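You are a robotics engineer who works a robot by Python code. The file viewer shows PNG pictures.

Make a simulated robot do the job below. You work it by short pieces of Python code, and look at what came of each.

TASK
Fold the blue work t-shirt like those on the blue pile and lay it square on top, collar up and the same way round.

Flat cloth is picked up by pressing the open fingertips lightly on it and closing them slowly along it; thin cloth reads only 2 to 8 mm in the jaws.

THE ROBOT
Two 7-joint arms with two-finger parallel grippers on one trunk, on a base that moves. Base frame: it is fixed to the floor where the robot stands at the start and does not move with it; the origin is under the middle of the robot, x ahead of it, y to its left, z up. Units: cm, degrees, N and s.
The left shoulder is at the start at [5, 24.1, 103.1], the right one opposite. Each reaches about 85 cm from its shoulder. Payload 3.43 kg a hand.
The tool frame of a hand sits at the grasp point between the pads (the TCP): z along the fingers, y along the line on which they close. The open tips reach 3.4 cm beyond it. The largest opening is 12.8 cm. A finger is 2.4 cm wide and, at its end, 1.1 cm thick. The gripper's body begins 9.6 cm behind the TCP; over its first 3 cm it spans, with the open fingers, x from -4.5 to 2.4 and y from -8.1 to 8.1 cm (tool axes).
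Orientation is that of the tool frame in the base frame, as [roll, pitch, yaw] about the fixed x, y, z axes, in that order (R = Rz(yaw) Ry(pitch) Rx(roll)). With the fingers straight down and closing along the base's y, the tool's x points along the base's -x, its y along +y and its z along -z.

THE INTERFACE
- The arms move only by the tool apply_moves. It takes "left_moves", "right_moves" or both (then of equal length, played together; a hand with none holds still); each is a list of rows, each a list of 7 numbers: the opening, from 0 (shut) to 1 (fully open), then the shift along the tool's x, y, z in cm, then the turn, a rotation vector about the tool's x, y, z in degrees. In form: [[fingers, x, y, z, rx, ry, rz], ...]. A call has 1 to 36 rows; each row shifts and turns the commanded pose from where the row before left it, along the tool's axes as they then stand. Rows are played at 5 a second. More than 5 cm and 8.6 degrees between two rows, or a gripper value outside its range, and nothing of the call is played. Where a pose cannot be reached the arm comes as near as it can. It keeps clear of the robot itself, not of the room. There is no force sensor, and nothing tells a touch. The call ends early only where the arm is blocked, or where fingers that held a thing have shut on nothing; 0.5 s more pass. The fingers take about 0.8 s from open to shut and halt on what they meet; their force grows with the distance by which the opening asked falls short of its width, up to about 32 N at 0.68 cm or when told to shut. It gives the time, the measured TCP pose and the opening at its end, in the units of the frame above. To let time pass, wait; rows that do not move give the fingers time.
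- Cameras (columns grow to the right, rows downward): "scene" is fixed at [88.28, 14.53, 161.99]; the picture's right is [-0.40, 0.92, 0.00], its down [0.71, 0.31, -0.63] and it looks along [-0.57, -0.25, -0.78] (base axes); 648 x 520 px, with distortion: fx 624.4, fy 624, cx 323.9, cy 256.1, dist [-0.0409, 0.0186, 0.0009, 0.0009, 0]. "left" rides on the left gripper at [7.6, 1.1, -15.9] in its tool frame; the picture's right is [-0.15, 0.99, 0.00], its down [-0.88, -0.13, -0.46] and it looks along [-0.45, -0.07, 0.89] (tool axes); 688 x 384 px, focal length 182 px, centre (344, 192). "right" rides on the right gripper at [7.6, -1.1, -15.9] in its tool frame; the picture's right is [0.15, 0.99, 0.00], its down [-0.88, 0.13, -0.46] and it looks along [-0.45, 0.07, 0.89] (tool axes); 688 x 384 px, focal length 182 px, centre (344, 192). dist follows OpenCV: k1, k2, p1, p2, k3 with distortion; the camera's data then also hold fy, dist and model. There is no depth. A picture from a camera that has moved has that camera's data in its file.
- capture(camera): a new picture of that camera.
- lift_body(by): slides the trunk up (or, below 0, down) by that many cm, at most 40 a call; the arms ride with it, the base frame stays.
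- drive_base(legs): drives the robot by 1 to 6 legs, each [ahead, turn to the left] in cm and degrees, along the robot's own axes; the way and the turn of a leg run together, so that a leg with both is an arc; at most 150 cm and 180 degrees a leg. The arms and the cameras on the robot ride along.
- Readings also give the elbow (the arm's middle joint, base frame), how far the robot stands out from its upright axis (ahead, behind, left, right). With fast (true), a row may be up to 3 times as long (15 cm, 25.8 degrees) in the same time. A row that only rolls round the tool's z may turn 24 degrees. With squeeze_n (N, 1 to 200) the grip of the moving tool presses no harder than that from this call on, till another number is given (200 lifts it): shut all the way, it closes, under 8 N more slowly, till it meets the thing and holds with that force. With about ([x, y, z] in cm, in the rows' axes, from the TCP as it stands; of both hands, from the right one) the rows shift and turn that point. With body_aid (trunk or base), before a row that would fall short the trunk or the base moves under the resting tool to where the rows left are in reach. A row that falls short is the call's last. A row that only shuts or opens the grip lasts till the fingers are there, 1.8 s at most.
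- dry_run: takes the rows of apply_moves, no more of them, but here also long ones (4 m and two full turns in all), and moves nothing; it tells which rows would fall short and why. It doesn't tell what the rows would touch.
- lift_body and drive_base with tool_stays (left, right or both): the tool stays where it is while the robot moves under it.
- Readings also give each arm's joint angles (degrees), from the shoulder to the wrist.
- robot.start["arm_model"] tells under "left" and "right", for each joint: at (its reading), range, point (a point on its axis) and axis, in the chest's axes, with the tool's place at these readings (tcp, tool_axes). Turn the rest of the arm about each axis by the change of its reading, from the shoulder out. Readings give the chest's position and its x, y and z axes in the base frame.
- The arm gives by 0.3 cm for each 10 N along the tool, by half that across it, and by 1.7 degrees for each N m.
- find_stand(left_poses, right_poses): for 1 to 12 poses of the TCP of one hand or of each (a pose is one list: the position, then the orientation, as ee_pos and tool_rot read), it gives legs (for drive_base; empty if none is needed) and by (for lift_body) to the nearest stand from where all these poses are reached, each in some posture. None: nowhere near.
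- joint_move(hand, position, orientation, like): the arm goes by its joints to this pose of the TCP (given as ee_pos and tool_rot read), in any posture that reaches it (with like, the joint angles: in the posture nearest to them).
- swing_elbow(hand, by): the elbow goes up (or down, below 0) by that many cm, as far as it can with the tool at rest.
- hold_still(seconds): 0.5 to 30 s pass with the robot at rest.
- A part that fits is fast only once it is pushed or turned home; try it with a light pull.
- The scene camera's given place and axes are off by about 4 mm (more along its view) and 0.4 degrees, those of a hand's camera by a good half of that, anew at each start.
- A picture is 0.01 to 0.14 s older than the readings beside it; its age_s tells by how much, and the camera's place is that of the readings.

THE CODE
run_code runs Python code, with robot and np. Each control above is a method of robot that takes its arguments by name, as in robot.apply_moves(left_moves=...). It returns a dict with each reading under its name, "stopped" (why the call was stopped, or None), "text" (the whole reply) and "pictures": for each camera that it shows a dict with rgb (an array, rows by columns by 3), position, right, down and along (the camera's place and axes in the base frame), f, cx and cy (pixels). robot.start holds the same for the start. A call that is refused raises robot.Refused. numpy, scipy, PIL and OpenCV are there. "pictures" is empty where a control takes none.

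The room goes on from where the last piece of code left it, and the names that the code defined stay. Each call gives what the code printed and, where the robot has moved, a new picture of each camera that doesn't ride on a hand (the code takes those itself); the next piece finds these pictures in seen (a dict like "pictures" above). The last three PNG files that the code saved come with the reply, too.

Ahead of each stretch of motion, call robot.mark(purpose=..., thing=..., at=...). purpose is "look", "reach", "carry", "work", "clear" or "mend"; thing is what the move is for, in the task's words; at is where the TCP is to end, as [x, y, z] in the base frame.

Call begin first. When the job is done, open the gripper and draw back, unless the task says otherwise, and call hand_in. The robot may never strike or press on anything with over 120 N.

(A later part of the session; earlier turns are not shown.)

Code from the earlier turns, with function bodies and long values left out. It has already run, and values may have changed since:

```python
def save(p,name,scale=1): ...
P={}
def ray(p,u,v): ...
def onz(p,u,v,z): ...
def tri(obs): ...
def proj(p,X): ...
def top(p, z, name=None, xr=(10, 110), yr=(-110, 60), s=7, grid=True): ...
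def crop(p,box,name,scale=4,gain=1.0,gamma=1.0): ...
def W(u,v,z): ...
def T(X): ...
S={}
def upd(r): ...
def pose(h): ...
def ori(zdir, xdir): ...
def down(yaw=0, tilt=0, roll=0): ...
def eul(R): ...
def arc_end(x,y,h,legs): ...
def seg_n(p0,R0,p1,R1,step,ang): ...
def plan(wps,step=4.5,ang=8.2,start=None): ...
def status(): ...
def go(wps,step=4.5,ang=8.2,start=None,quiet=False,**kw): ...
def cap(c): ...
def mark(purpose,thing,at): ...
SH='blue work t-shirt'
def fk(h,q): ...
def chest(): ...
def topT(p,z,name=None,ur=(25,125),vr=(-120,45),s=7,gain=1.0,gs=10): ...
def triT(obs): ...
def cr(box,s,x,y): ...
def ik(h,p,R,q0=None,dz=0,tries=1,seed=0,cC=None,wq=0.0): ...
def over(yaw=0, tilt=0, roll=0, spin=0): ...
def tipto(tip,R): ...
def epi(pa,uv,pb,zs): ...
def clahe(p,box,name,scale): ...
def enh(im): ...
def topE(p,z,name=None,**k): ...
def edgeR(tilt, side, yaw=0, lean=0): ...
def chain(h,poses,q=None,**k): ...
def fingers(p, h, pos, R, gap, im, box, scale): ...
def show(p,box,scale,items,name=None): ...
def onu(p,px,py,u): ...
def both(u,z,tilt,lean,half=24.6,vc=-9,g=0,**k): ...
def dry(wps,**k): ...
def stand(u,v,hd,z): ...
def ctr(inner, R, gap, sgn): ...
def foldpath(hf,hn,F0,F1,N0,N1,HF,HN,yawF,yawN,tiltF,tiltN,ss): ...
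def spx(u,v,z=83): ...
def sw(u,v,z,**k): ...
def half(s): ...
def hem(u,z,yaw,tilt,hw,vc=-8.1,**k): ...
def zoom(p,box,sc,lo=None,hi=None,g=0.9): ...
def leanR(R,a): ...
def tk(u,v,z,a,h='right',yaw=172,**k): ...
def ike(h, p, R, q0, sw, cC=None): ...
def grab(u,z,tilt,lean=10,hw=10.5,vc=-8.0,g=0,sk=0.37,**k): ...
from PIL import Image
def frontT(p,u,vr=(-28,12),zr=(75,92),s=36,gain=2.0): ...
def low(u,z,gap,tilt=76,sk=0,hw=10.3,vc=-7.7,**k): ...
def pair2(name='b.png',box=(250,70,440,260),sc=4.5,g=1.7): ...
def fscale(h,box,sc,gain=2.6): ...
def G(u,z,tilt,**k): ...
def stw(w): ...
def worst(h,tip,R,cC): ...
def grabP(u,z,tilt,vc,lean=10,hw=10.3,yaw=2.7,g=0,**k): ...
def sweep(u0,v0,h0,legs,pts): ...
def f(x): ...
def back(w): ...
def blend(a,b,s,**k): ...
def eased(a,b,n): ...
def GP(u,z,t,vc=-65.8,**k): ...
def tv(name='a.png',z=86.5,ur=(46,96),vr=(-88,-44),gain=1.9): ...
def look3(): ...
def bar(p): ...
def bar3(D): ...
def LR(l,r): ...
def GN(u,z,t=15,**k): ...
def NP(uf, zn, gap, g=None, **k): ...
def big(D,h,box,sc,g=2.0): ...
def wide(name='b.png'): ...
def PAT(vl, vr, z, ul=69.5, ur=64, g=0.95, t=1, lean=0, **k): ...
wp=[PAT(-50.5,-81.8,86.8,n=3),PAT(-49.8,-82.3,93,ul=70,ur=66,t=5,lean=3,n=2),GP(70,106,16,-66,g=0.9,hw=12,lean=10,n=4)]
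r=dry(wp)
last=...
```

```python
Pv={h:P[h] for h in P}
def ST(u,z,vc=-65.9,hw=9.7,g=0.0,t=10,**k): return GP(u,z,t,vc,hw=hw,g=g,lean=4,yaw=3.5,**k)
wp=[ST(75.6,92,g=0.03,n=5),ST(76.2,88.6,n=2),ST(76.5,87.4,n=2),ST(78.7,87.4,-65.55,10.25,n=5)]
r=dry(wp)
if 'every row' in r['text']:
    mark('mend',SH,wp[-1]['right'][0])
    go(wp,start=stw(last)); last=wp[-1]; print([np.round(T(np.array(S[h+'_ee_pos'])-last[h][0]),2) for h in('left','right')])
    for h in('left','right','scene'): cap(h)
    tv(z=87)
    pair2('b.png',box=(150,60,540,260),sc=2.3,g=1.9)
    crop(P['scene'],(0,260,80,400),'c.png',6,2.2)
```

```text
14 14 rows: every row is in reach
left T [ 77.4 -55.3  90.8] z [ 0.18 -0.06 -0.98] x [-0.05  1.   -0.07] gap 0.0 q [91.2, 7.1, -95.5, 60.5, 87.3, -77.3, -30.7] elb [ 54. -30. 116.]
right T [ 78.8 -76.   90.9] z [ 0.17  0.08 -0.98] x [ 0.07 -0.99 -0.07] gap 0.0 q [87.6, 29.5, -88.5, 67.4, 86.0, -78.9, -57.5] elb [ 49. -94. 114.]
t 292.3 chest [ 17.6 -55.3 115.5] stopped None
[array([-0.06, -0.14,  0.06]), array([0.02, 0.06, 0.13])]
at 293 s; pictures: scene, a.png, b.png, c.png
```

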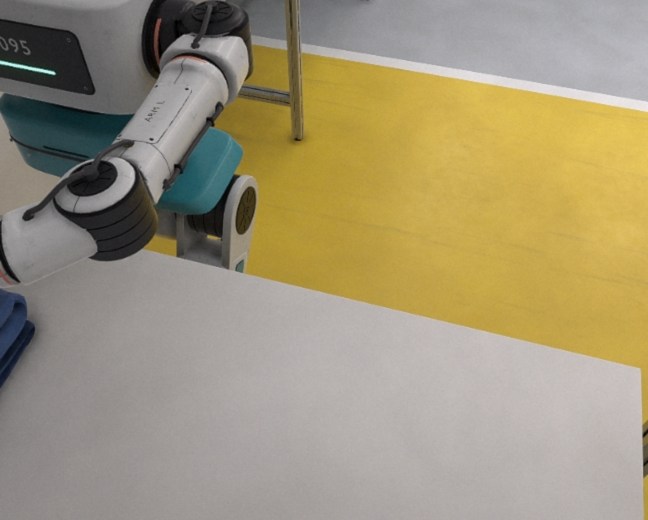

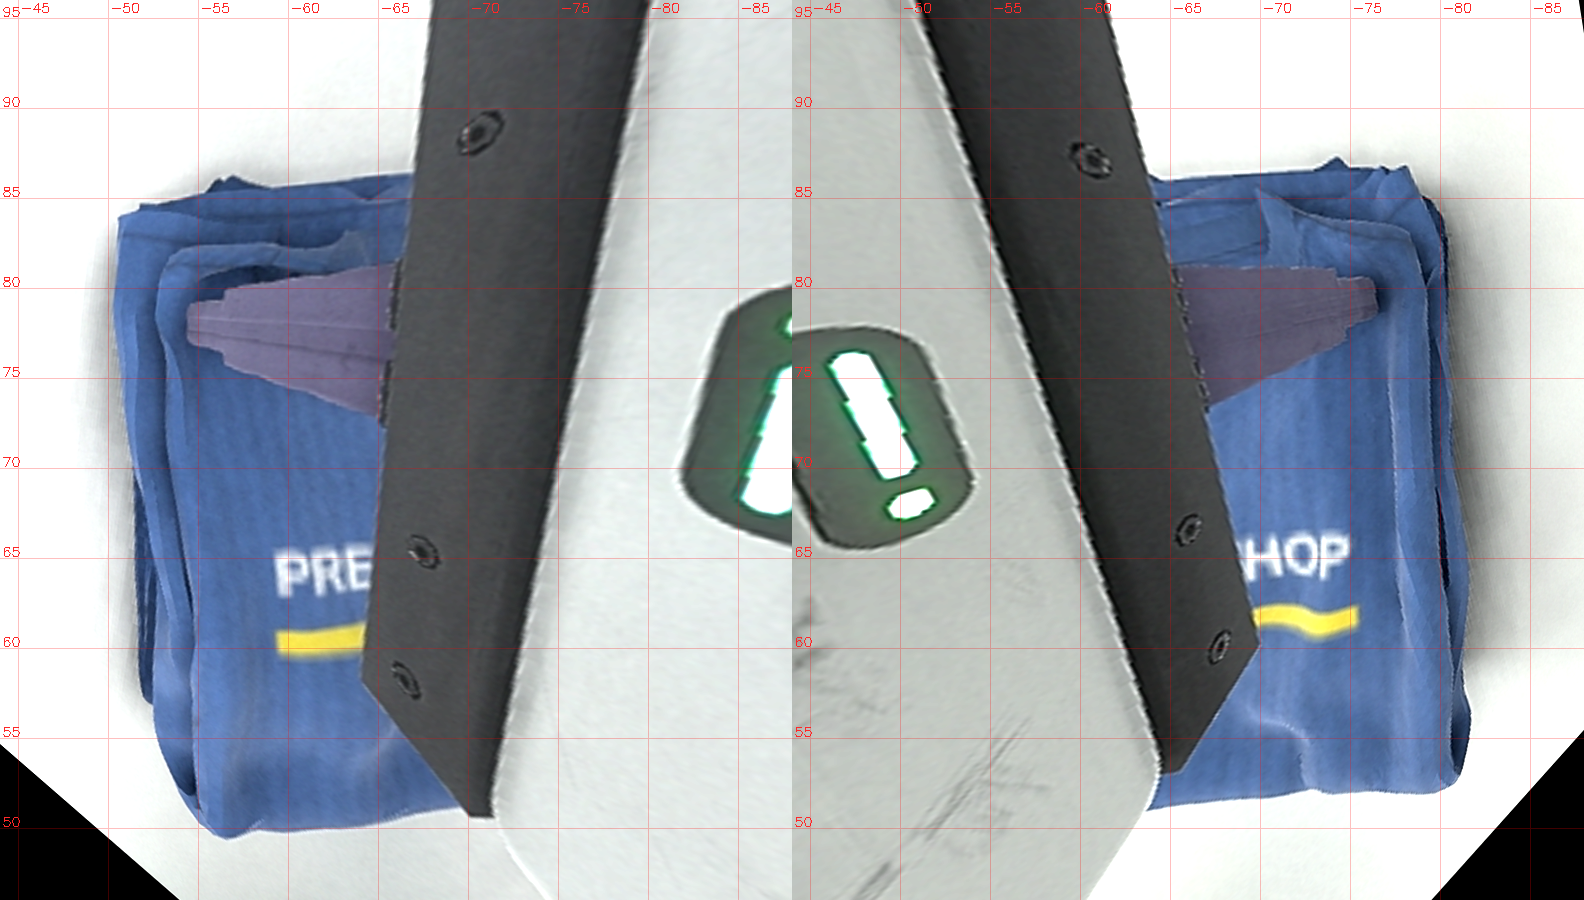

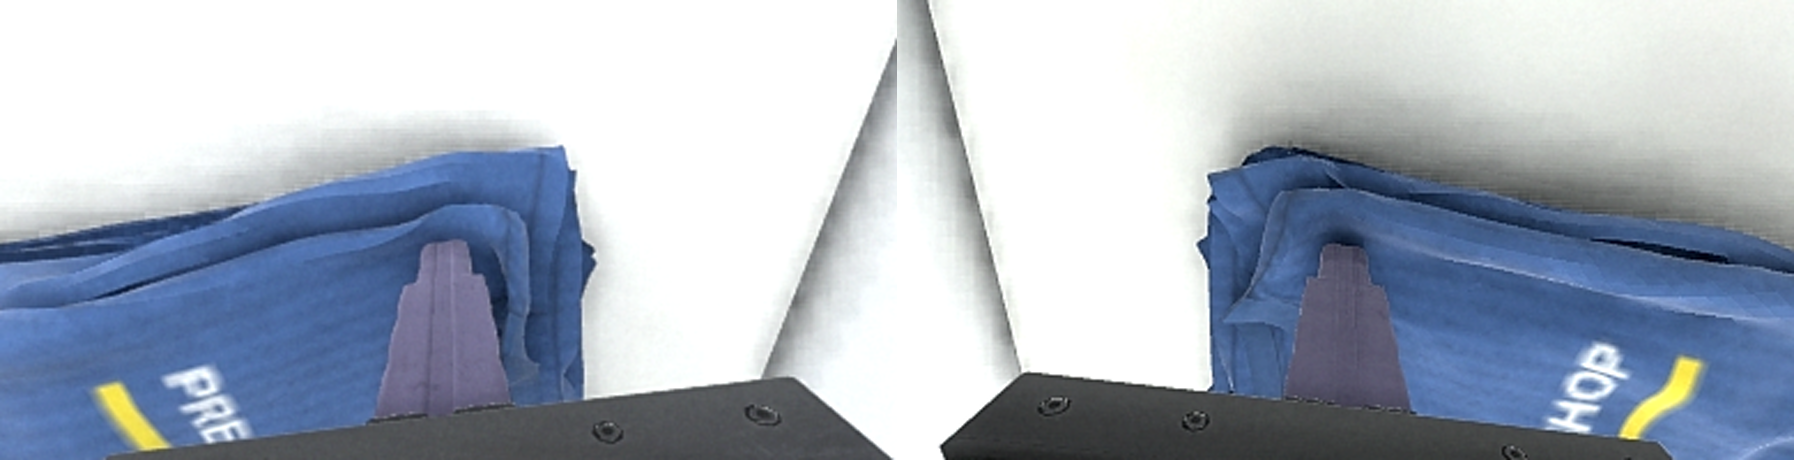

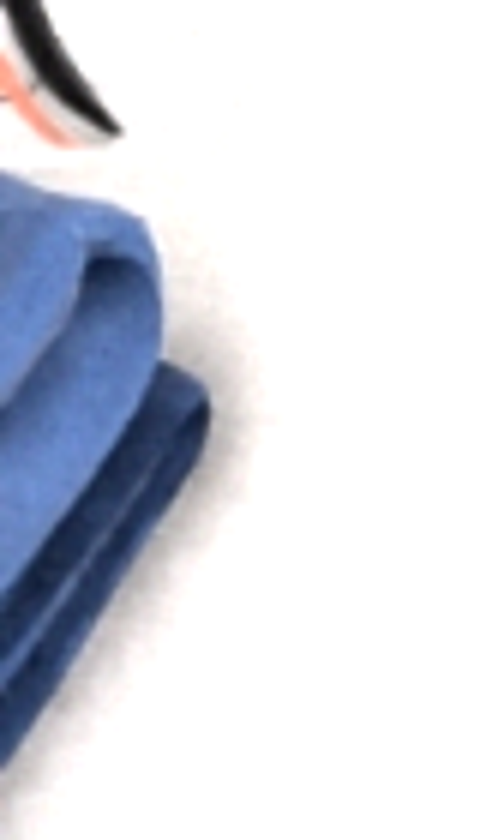

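```python
wp=[ST(78.7,86.8,-65.55,10.25,n=2),ST(80.8,86.8,-65.25,10.6,n=5)]
mark('mend',SH,wp[-1]['right'][0])
go(wp,start=stw(last)); last=wp[-1]; print([np.round(T(np.array(S[h+'_ee_pos'])-last[h][0]),2) for h in('left','right')])
for h in('left','right','scene'): cap(h)
tv(z=87)
pair2('b.png',box=(250,90,440,250),sc=4.5,g=1.9)
crop(P['scene'],(0,260,80,400),'c.png',6,2.2)
```

```text
left T [ 79.4 -54.6  90.3] z [ 0.17 -0.06 -0.98] x [-0.05  1.   -0.07] gap 0.0 q [90.0, 4.9, -94.8, 52.8, 87.5, -77.0, -36.2] elb [ 54. -32. 115.]
right T [ 80.8 -76.1  90.4] z [ 0.17  0.08 -0.98] x [ 0.07 -0.99 -0.07] gap 0.0 q [86.9, 25.5, -87.9, 58.9, 86.1, -78.6, -62.0] elb [ 50. -92. 114.]
t 294.3 chest [ 17.6 -55.3 115.5] stopped None
[array([-0.13, -0.16,  0.18]), array([-0.09,  0.04,  0.25])]
at 294 s; pictures: scene, a.png, b.png, c.png
```

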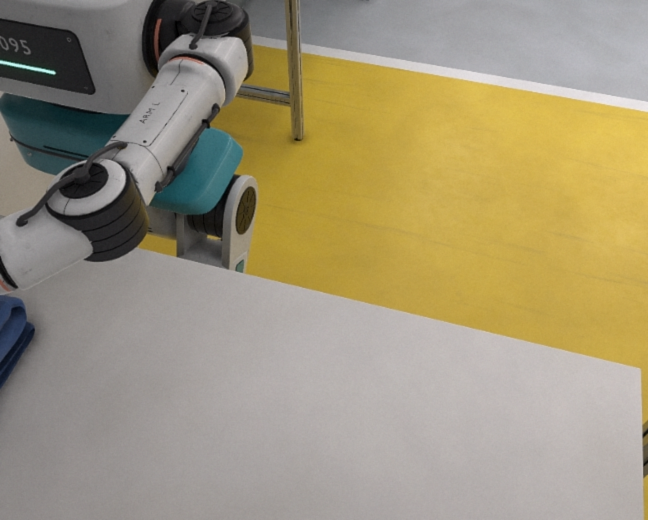

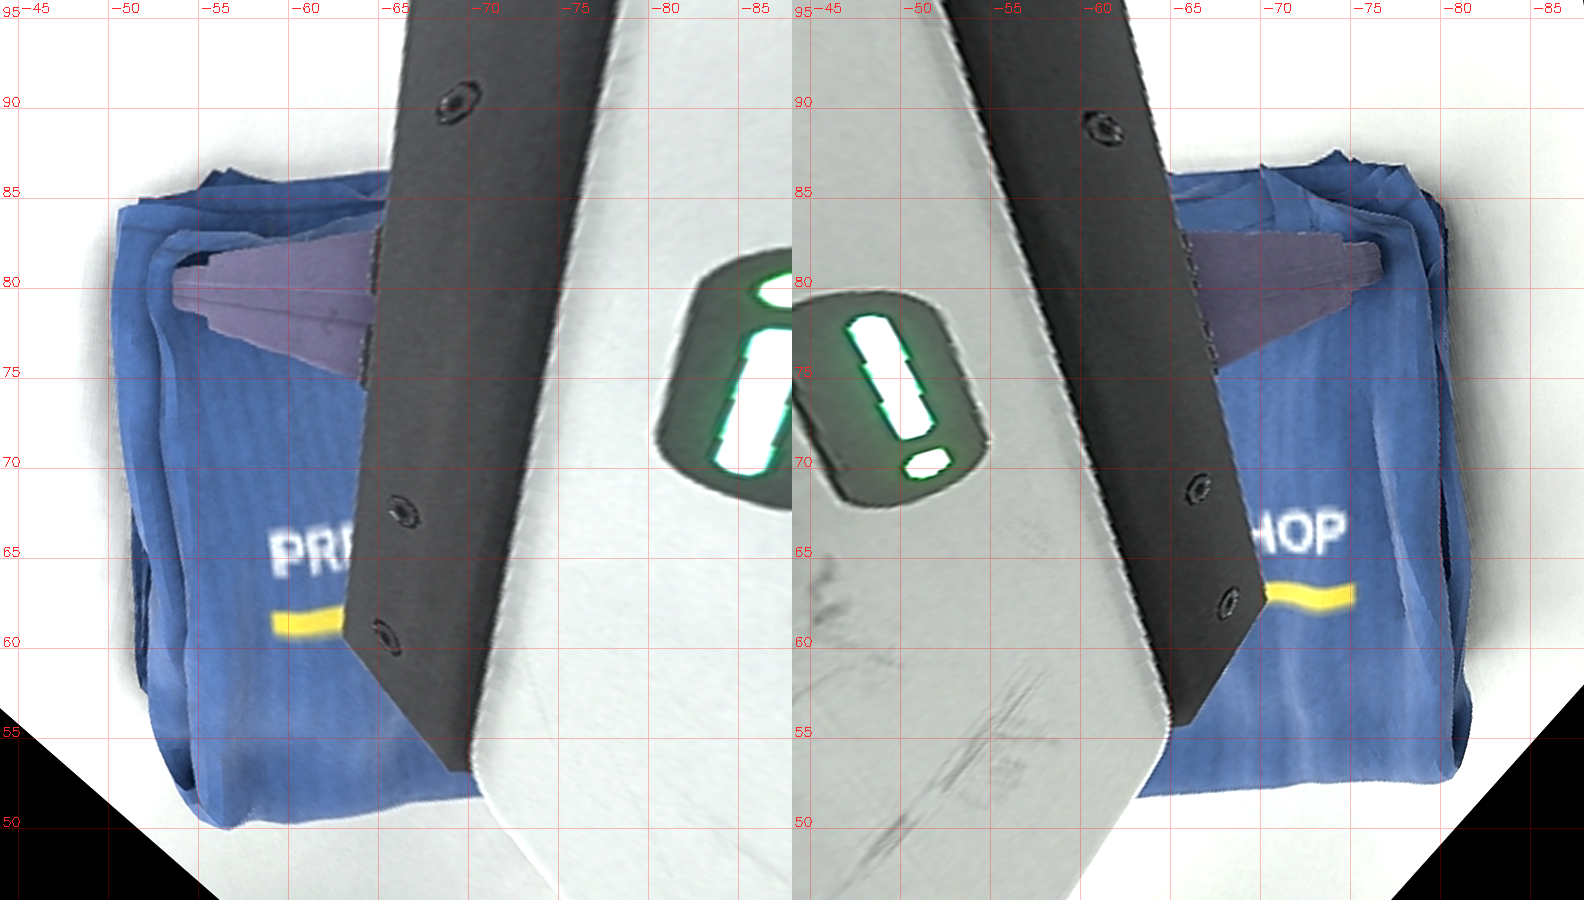

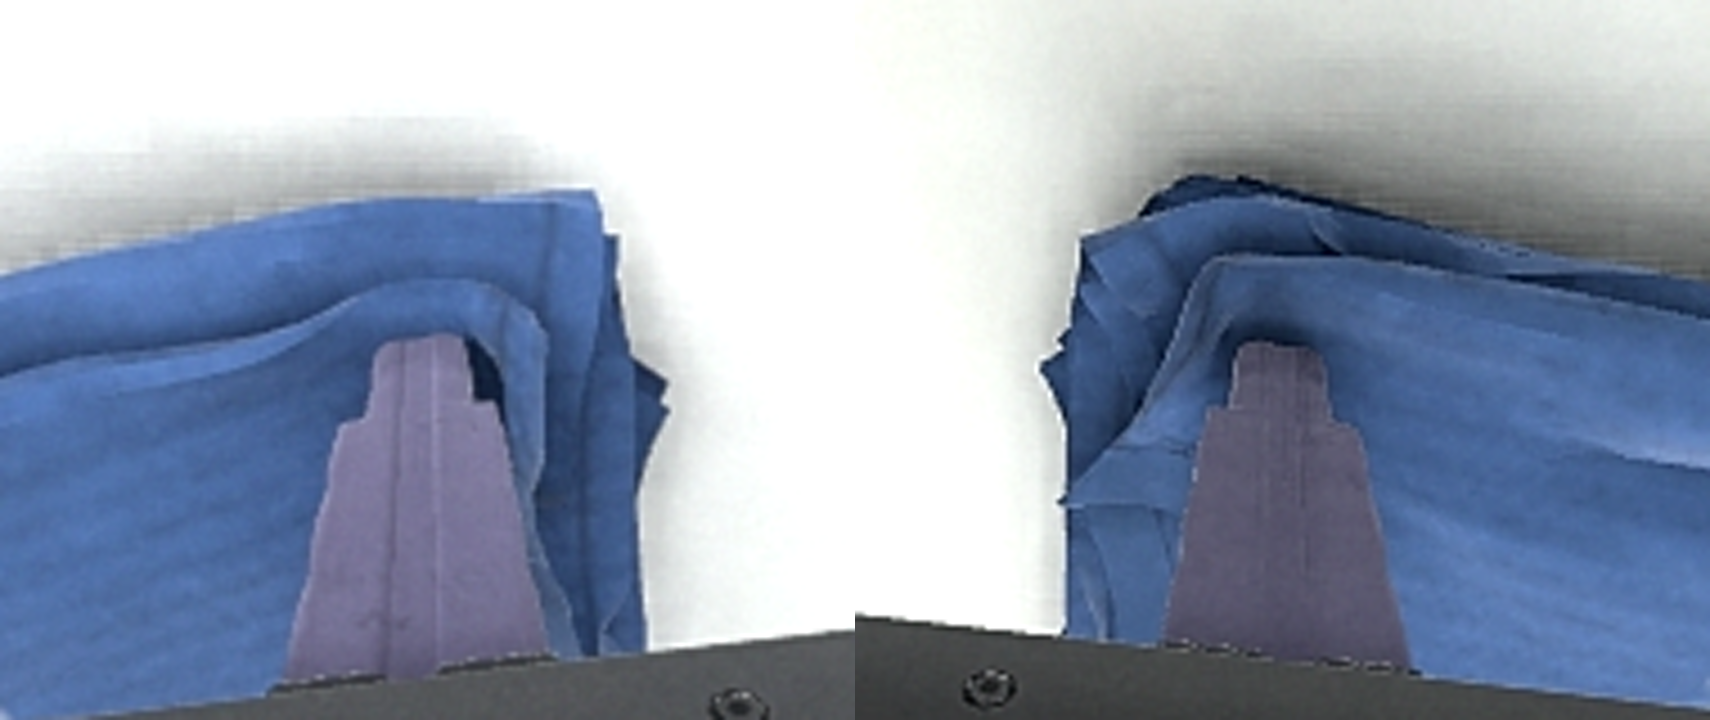

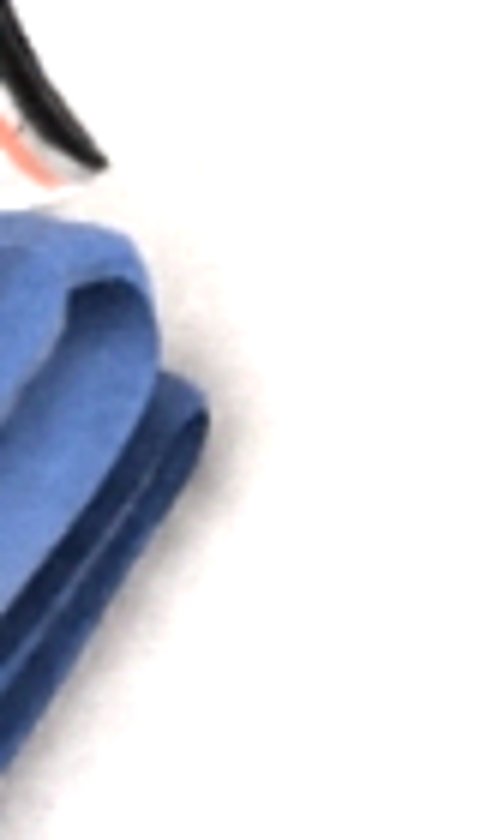

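```python
wp=[ST(81.8,86.95,-65.25,10.6,n=2),ST(83.2,87.5,-65.3,10.3,n=2),ST(85.6,88.0,-65.4,9.8,t=12,n=3),ST(86.2,92,-65.4,9.8,t=13,n=2)]
w2=[GP(82,100,15,-65.7,g=0.5,hw=11,lean=7,n=3),GP(70,108,17,-66,g=0.95,hw=12,lean=10,n=4)]
r=dry(wp+w2)
if 'every row' in r['text']:
    mark('mend',SH,wp[-1]['right'][0])
    go(wp,start=stw(last),quiet=True); last=wp[-1]
    mark('clear',SH,w2[-1]['right'][0])
    go(w2,start=stw(last)); last=w2[-1]
    for h in('left','right','scene'): cap(h)
    tv(z=87)
    crop(P['left'],(230,85,450,255),'l.png',6,1.9); crop(P['right'],(240,85,460,255),'r.png',6,2.1)
    print(T(P['left']['position']),T(P['right']['position']))
```

```text
16 16 rows: every row is in reach
left T [ 68.4 -53.5 111.2] z [ 0.3  -0.16 -0.94] x [ 0.01  0.99 -0.17] gap 12.14 q [111.4, 22.1, -84.6, 90.0, 96.5, -88.6, -17.4] elb [ 51. -22. 126.]
right T [ 69.6 -78.6 111.3] z [ 0.28  0.18 -0.94] x [ 0.09 -0.98 -0.16] gap 12.21 q [106.1, 47.2, -78.5, 92.2, 98.0, -93.5, -48.2] elb [  43. -102.  122.]
t 298.6 chest [ 17.7 -55.4 115.1] stopped None
[ 64.84583815 -43.38642847 125.25      ] [ 66.94645212 -88.88426491 125.42      ]
at 299 s; pictures: scene, a.png, l.png, r.png
```

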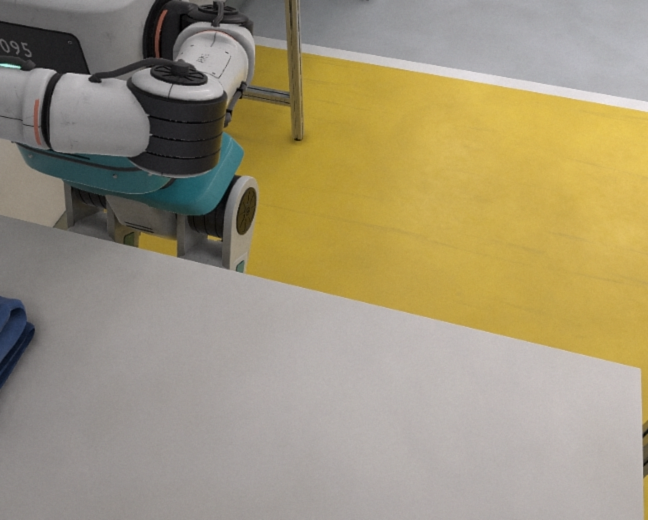

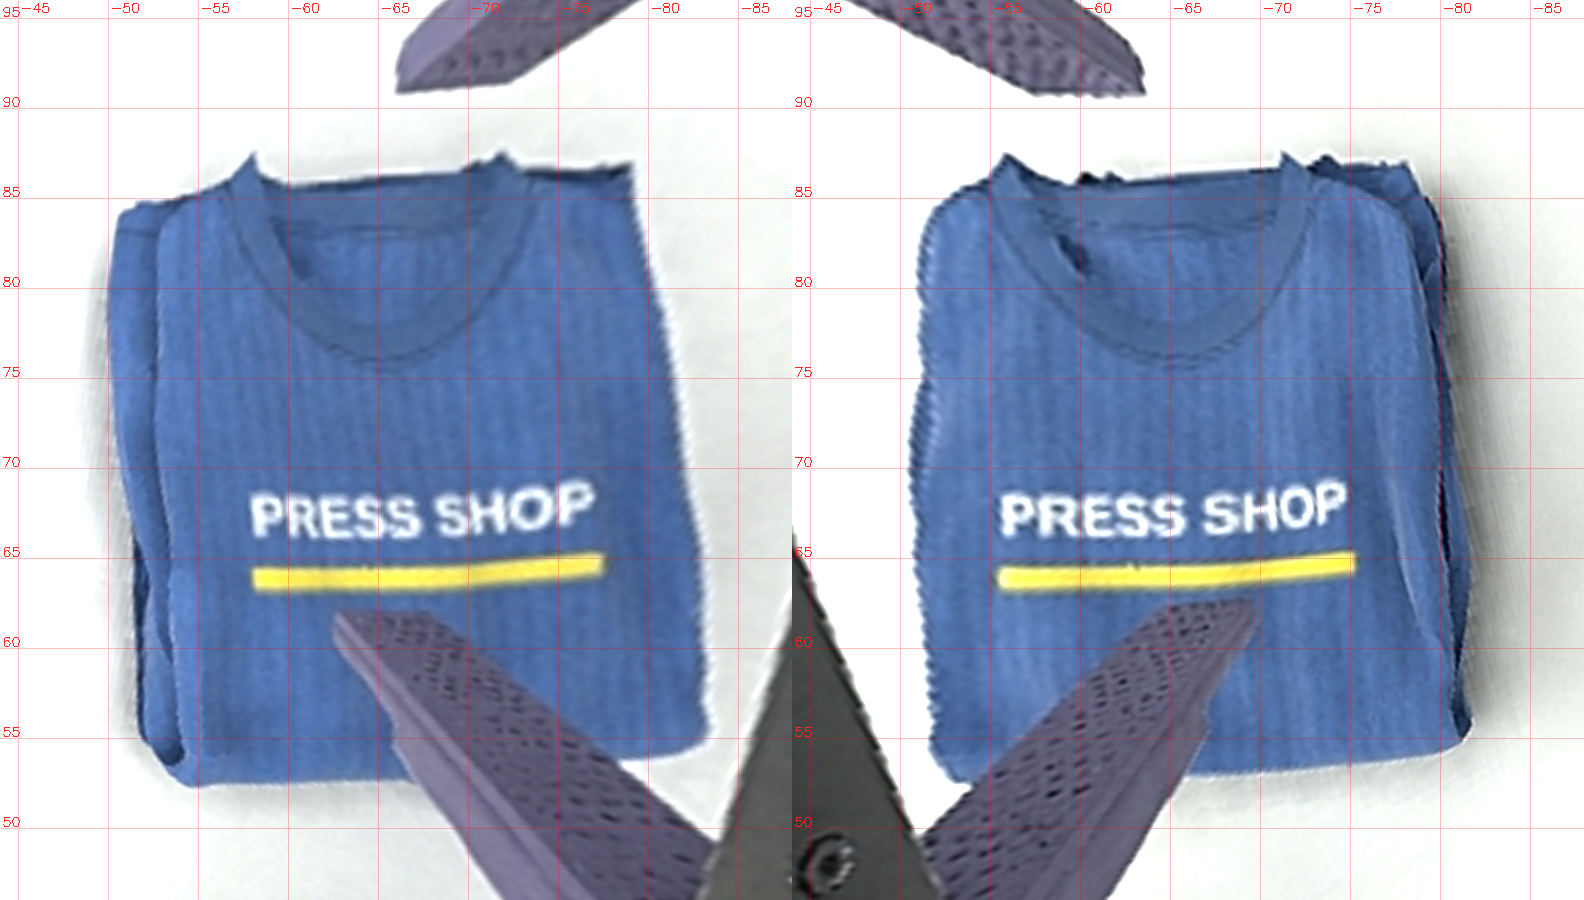

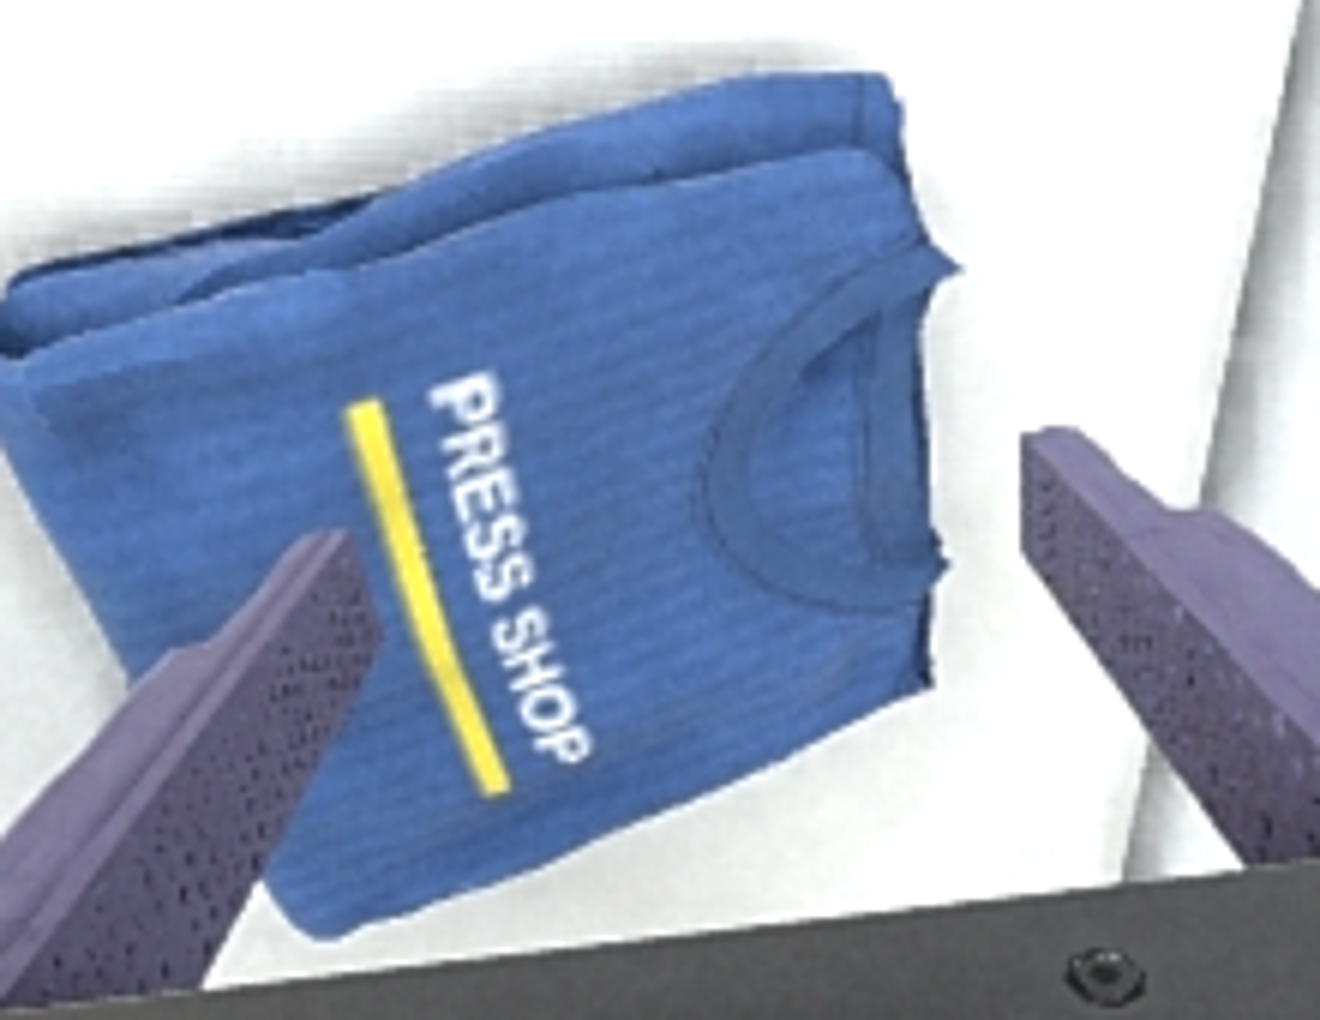

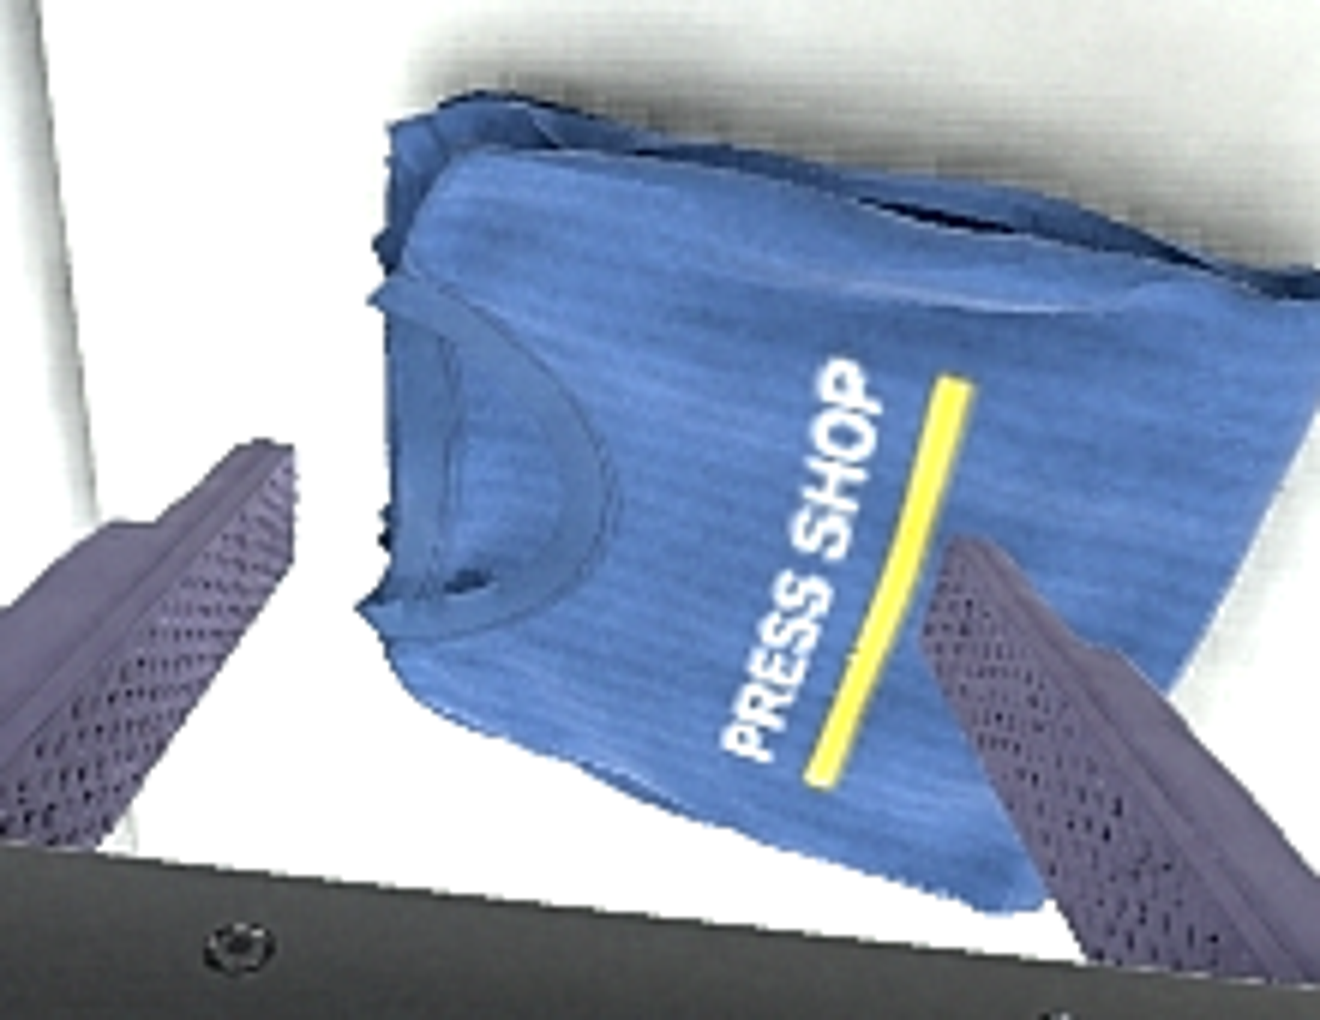

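```python
Pw={h:P[h] for h in P}
mark('clear',SH,W(40,-77.7,111.3))
r=upd(robot.drive_base(legs=[[-30,0]])); print(r['stopped']); status()
for h in('left','right','scene'): cap(h)
tv(z=87)
Image.fromarray(np.hstack([big(P,'left',(330,50,530,230),4.4,1.8),big(P,'right',(158,50,358,230),4.4,1.9)])).save('b.png')
crop(P['scene'],(0,260,80,400),'c.png',6,2.2)
```

```text
None
left T [ 39.1 -52.5 111.2] z [ 0.29 -0.16 -0.94] x [ 0.01  0.99 -0.17] gap 12.14 q [111.3, 22.0, -84.6, 89.7, 96.7, -88.7, -17.7] elb [ 22. -22. 126.]
right T [ 40.4 -77.6 111.3] z [ 0.28  0.18 -0.94] x [ 0.1  -0.98 -0.16] gap 12.21 q [106.0, 47.0, -78.6, 91.9, 98.1, -93.6, -48.3] elb [  14. -101.  122.]
t 300.9 chest [-11.7 -54.4 115.1] stopped None
at 301 s; pictures: scene, a.png, b.png, c.png
```

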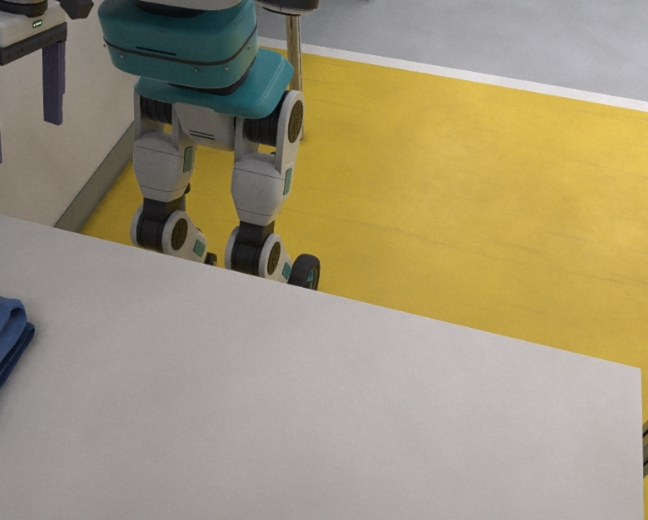

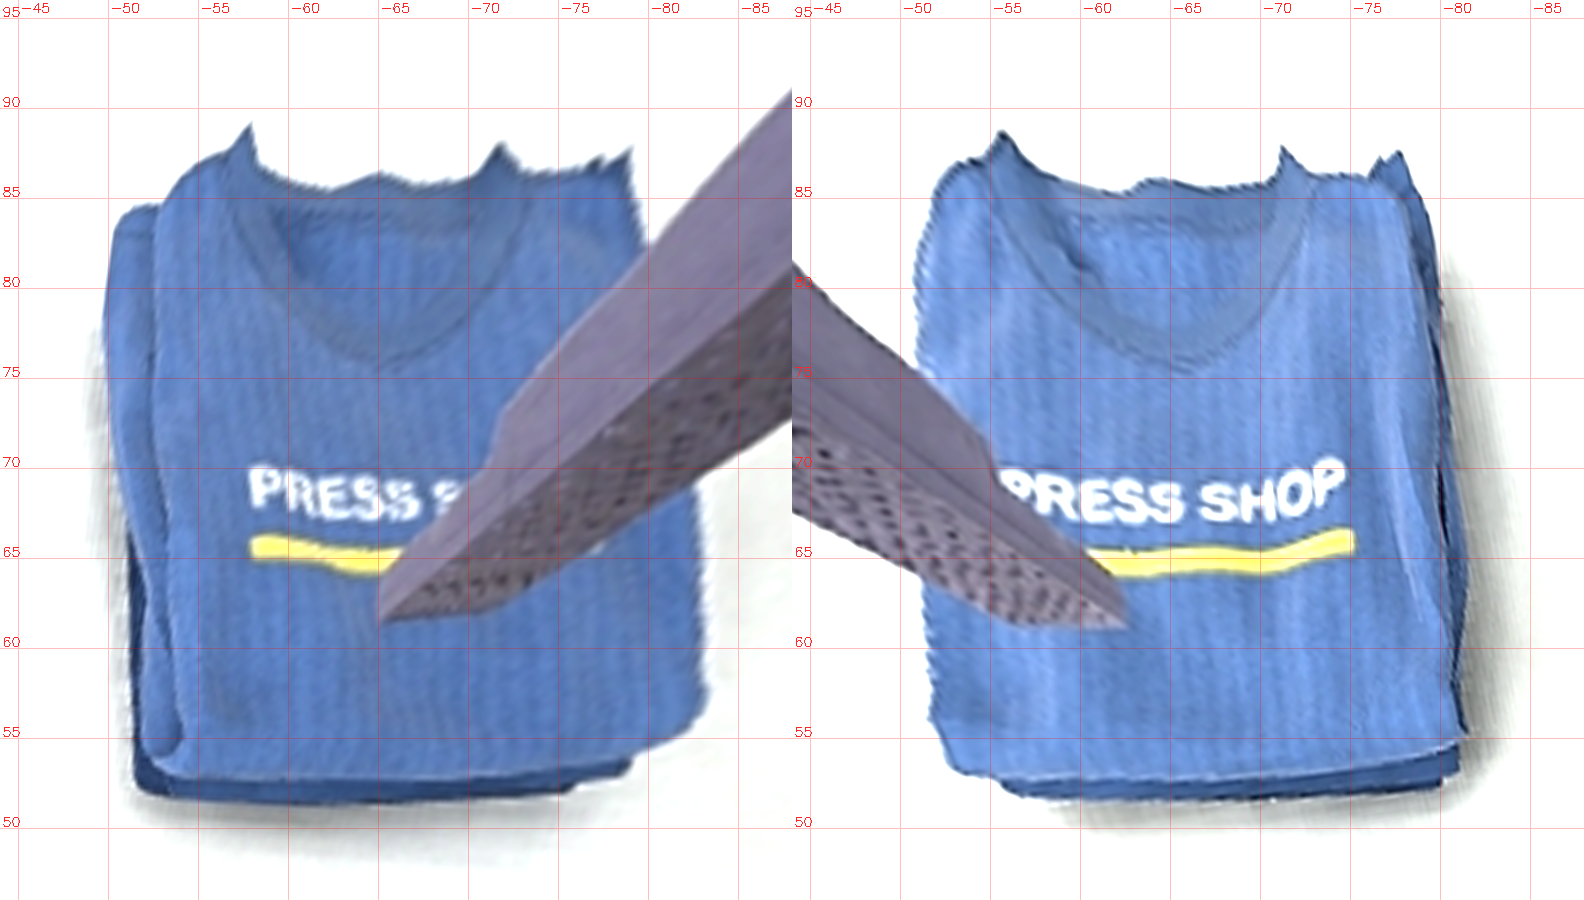

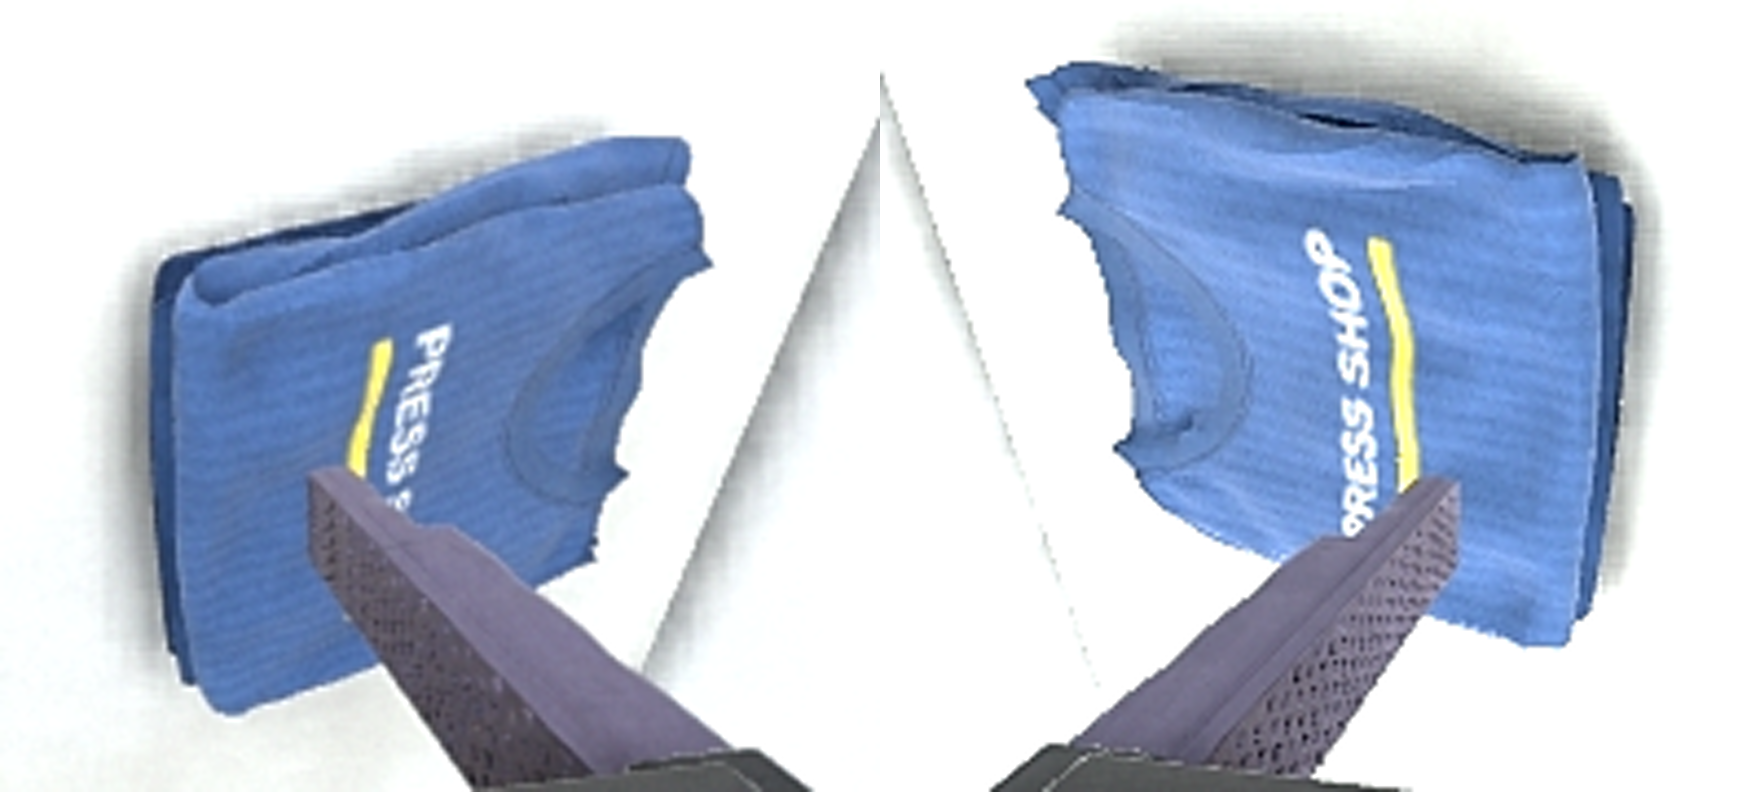

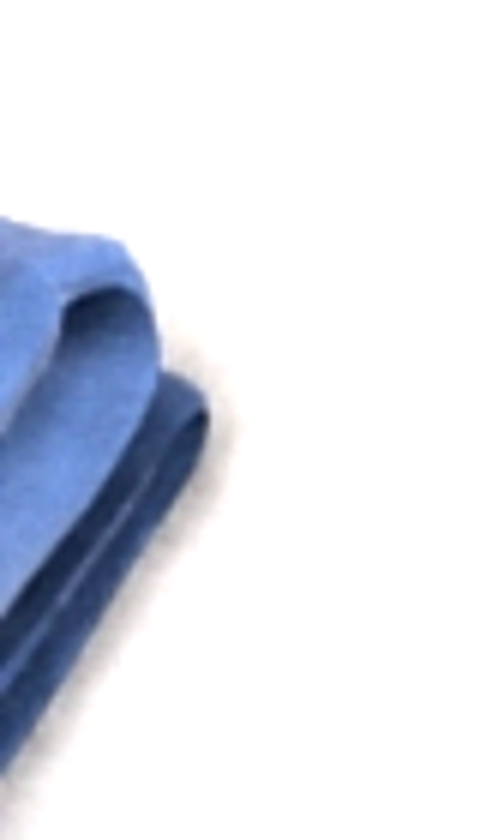

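Request:
hand_in()

```text
Handed in.
```

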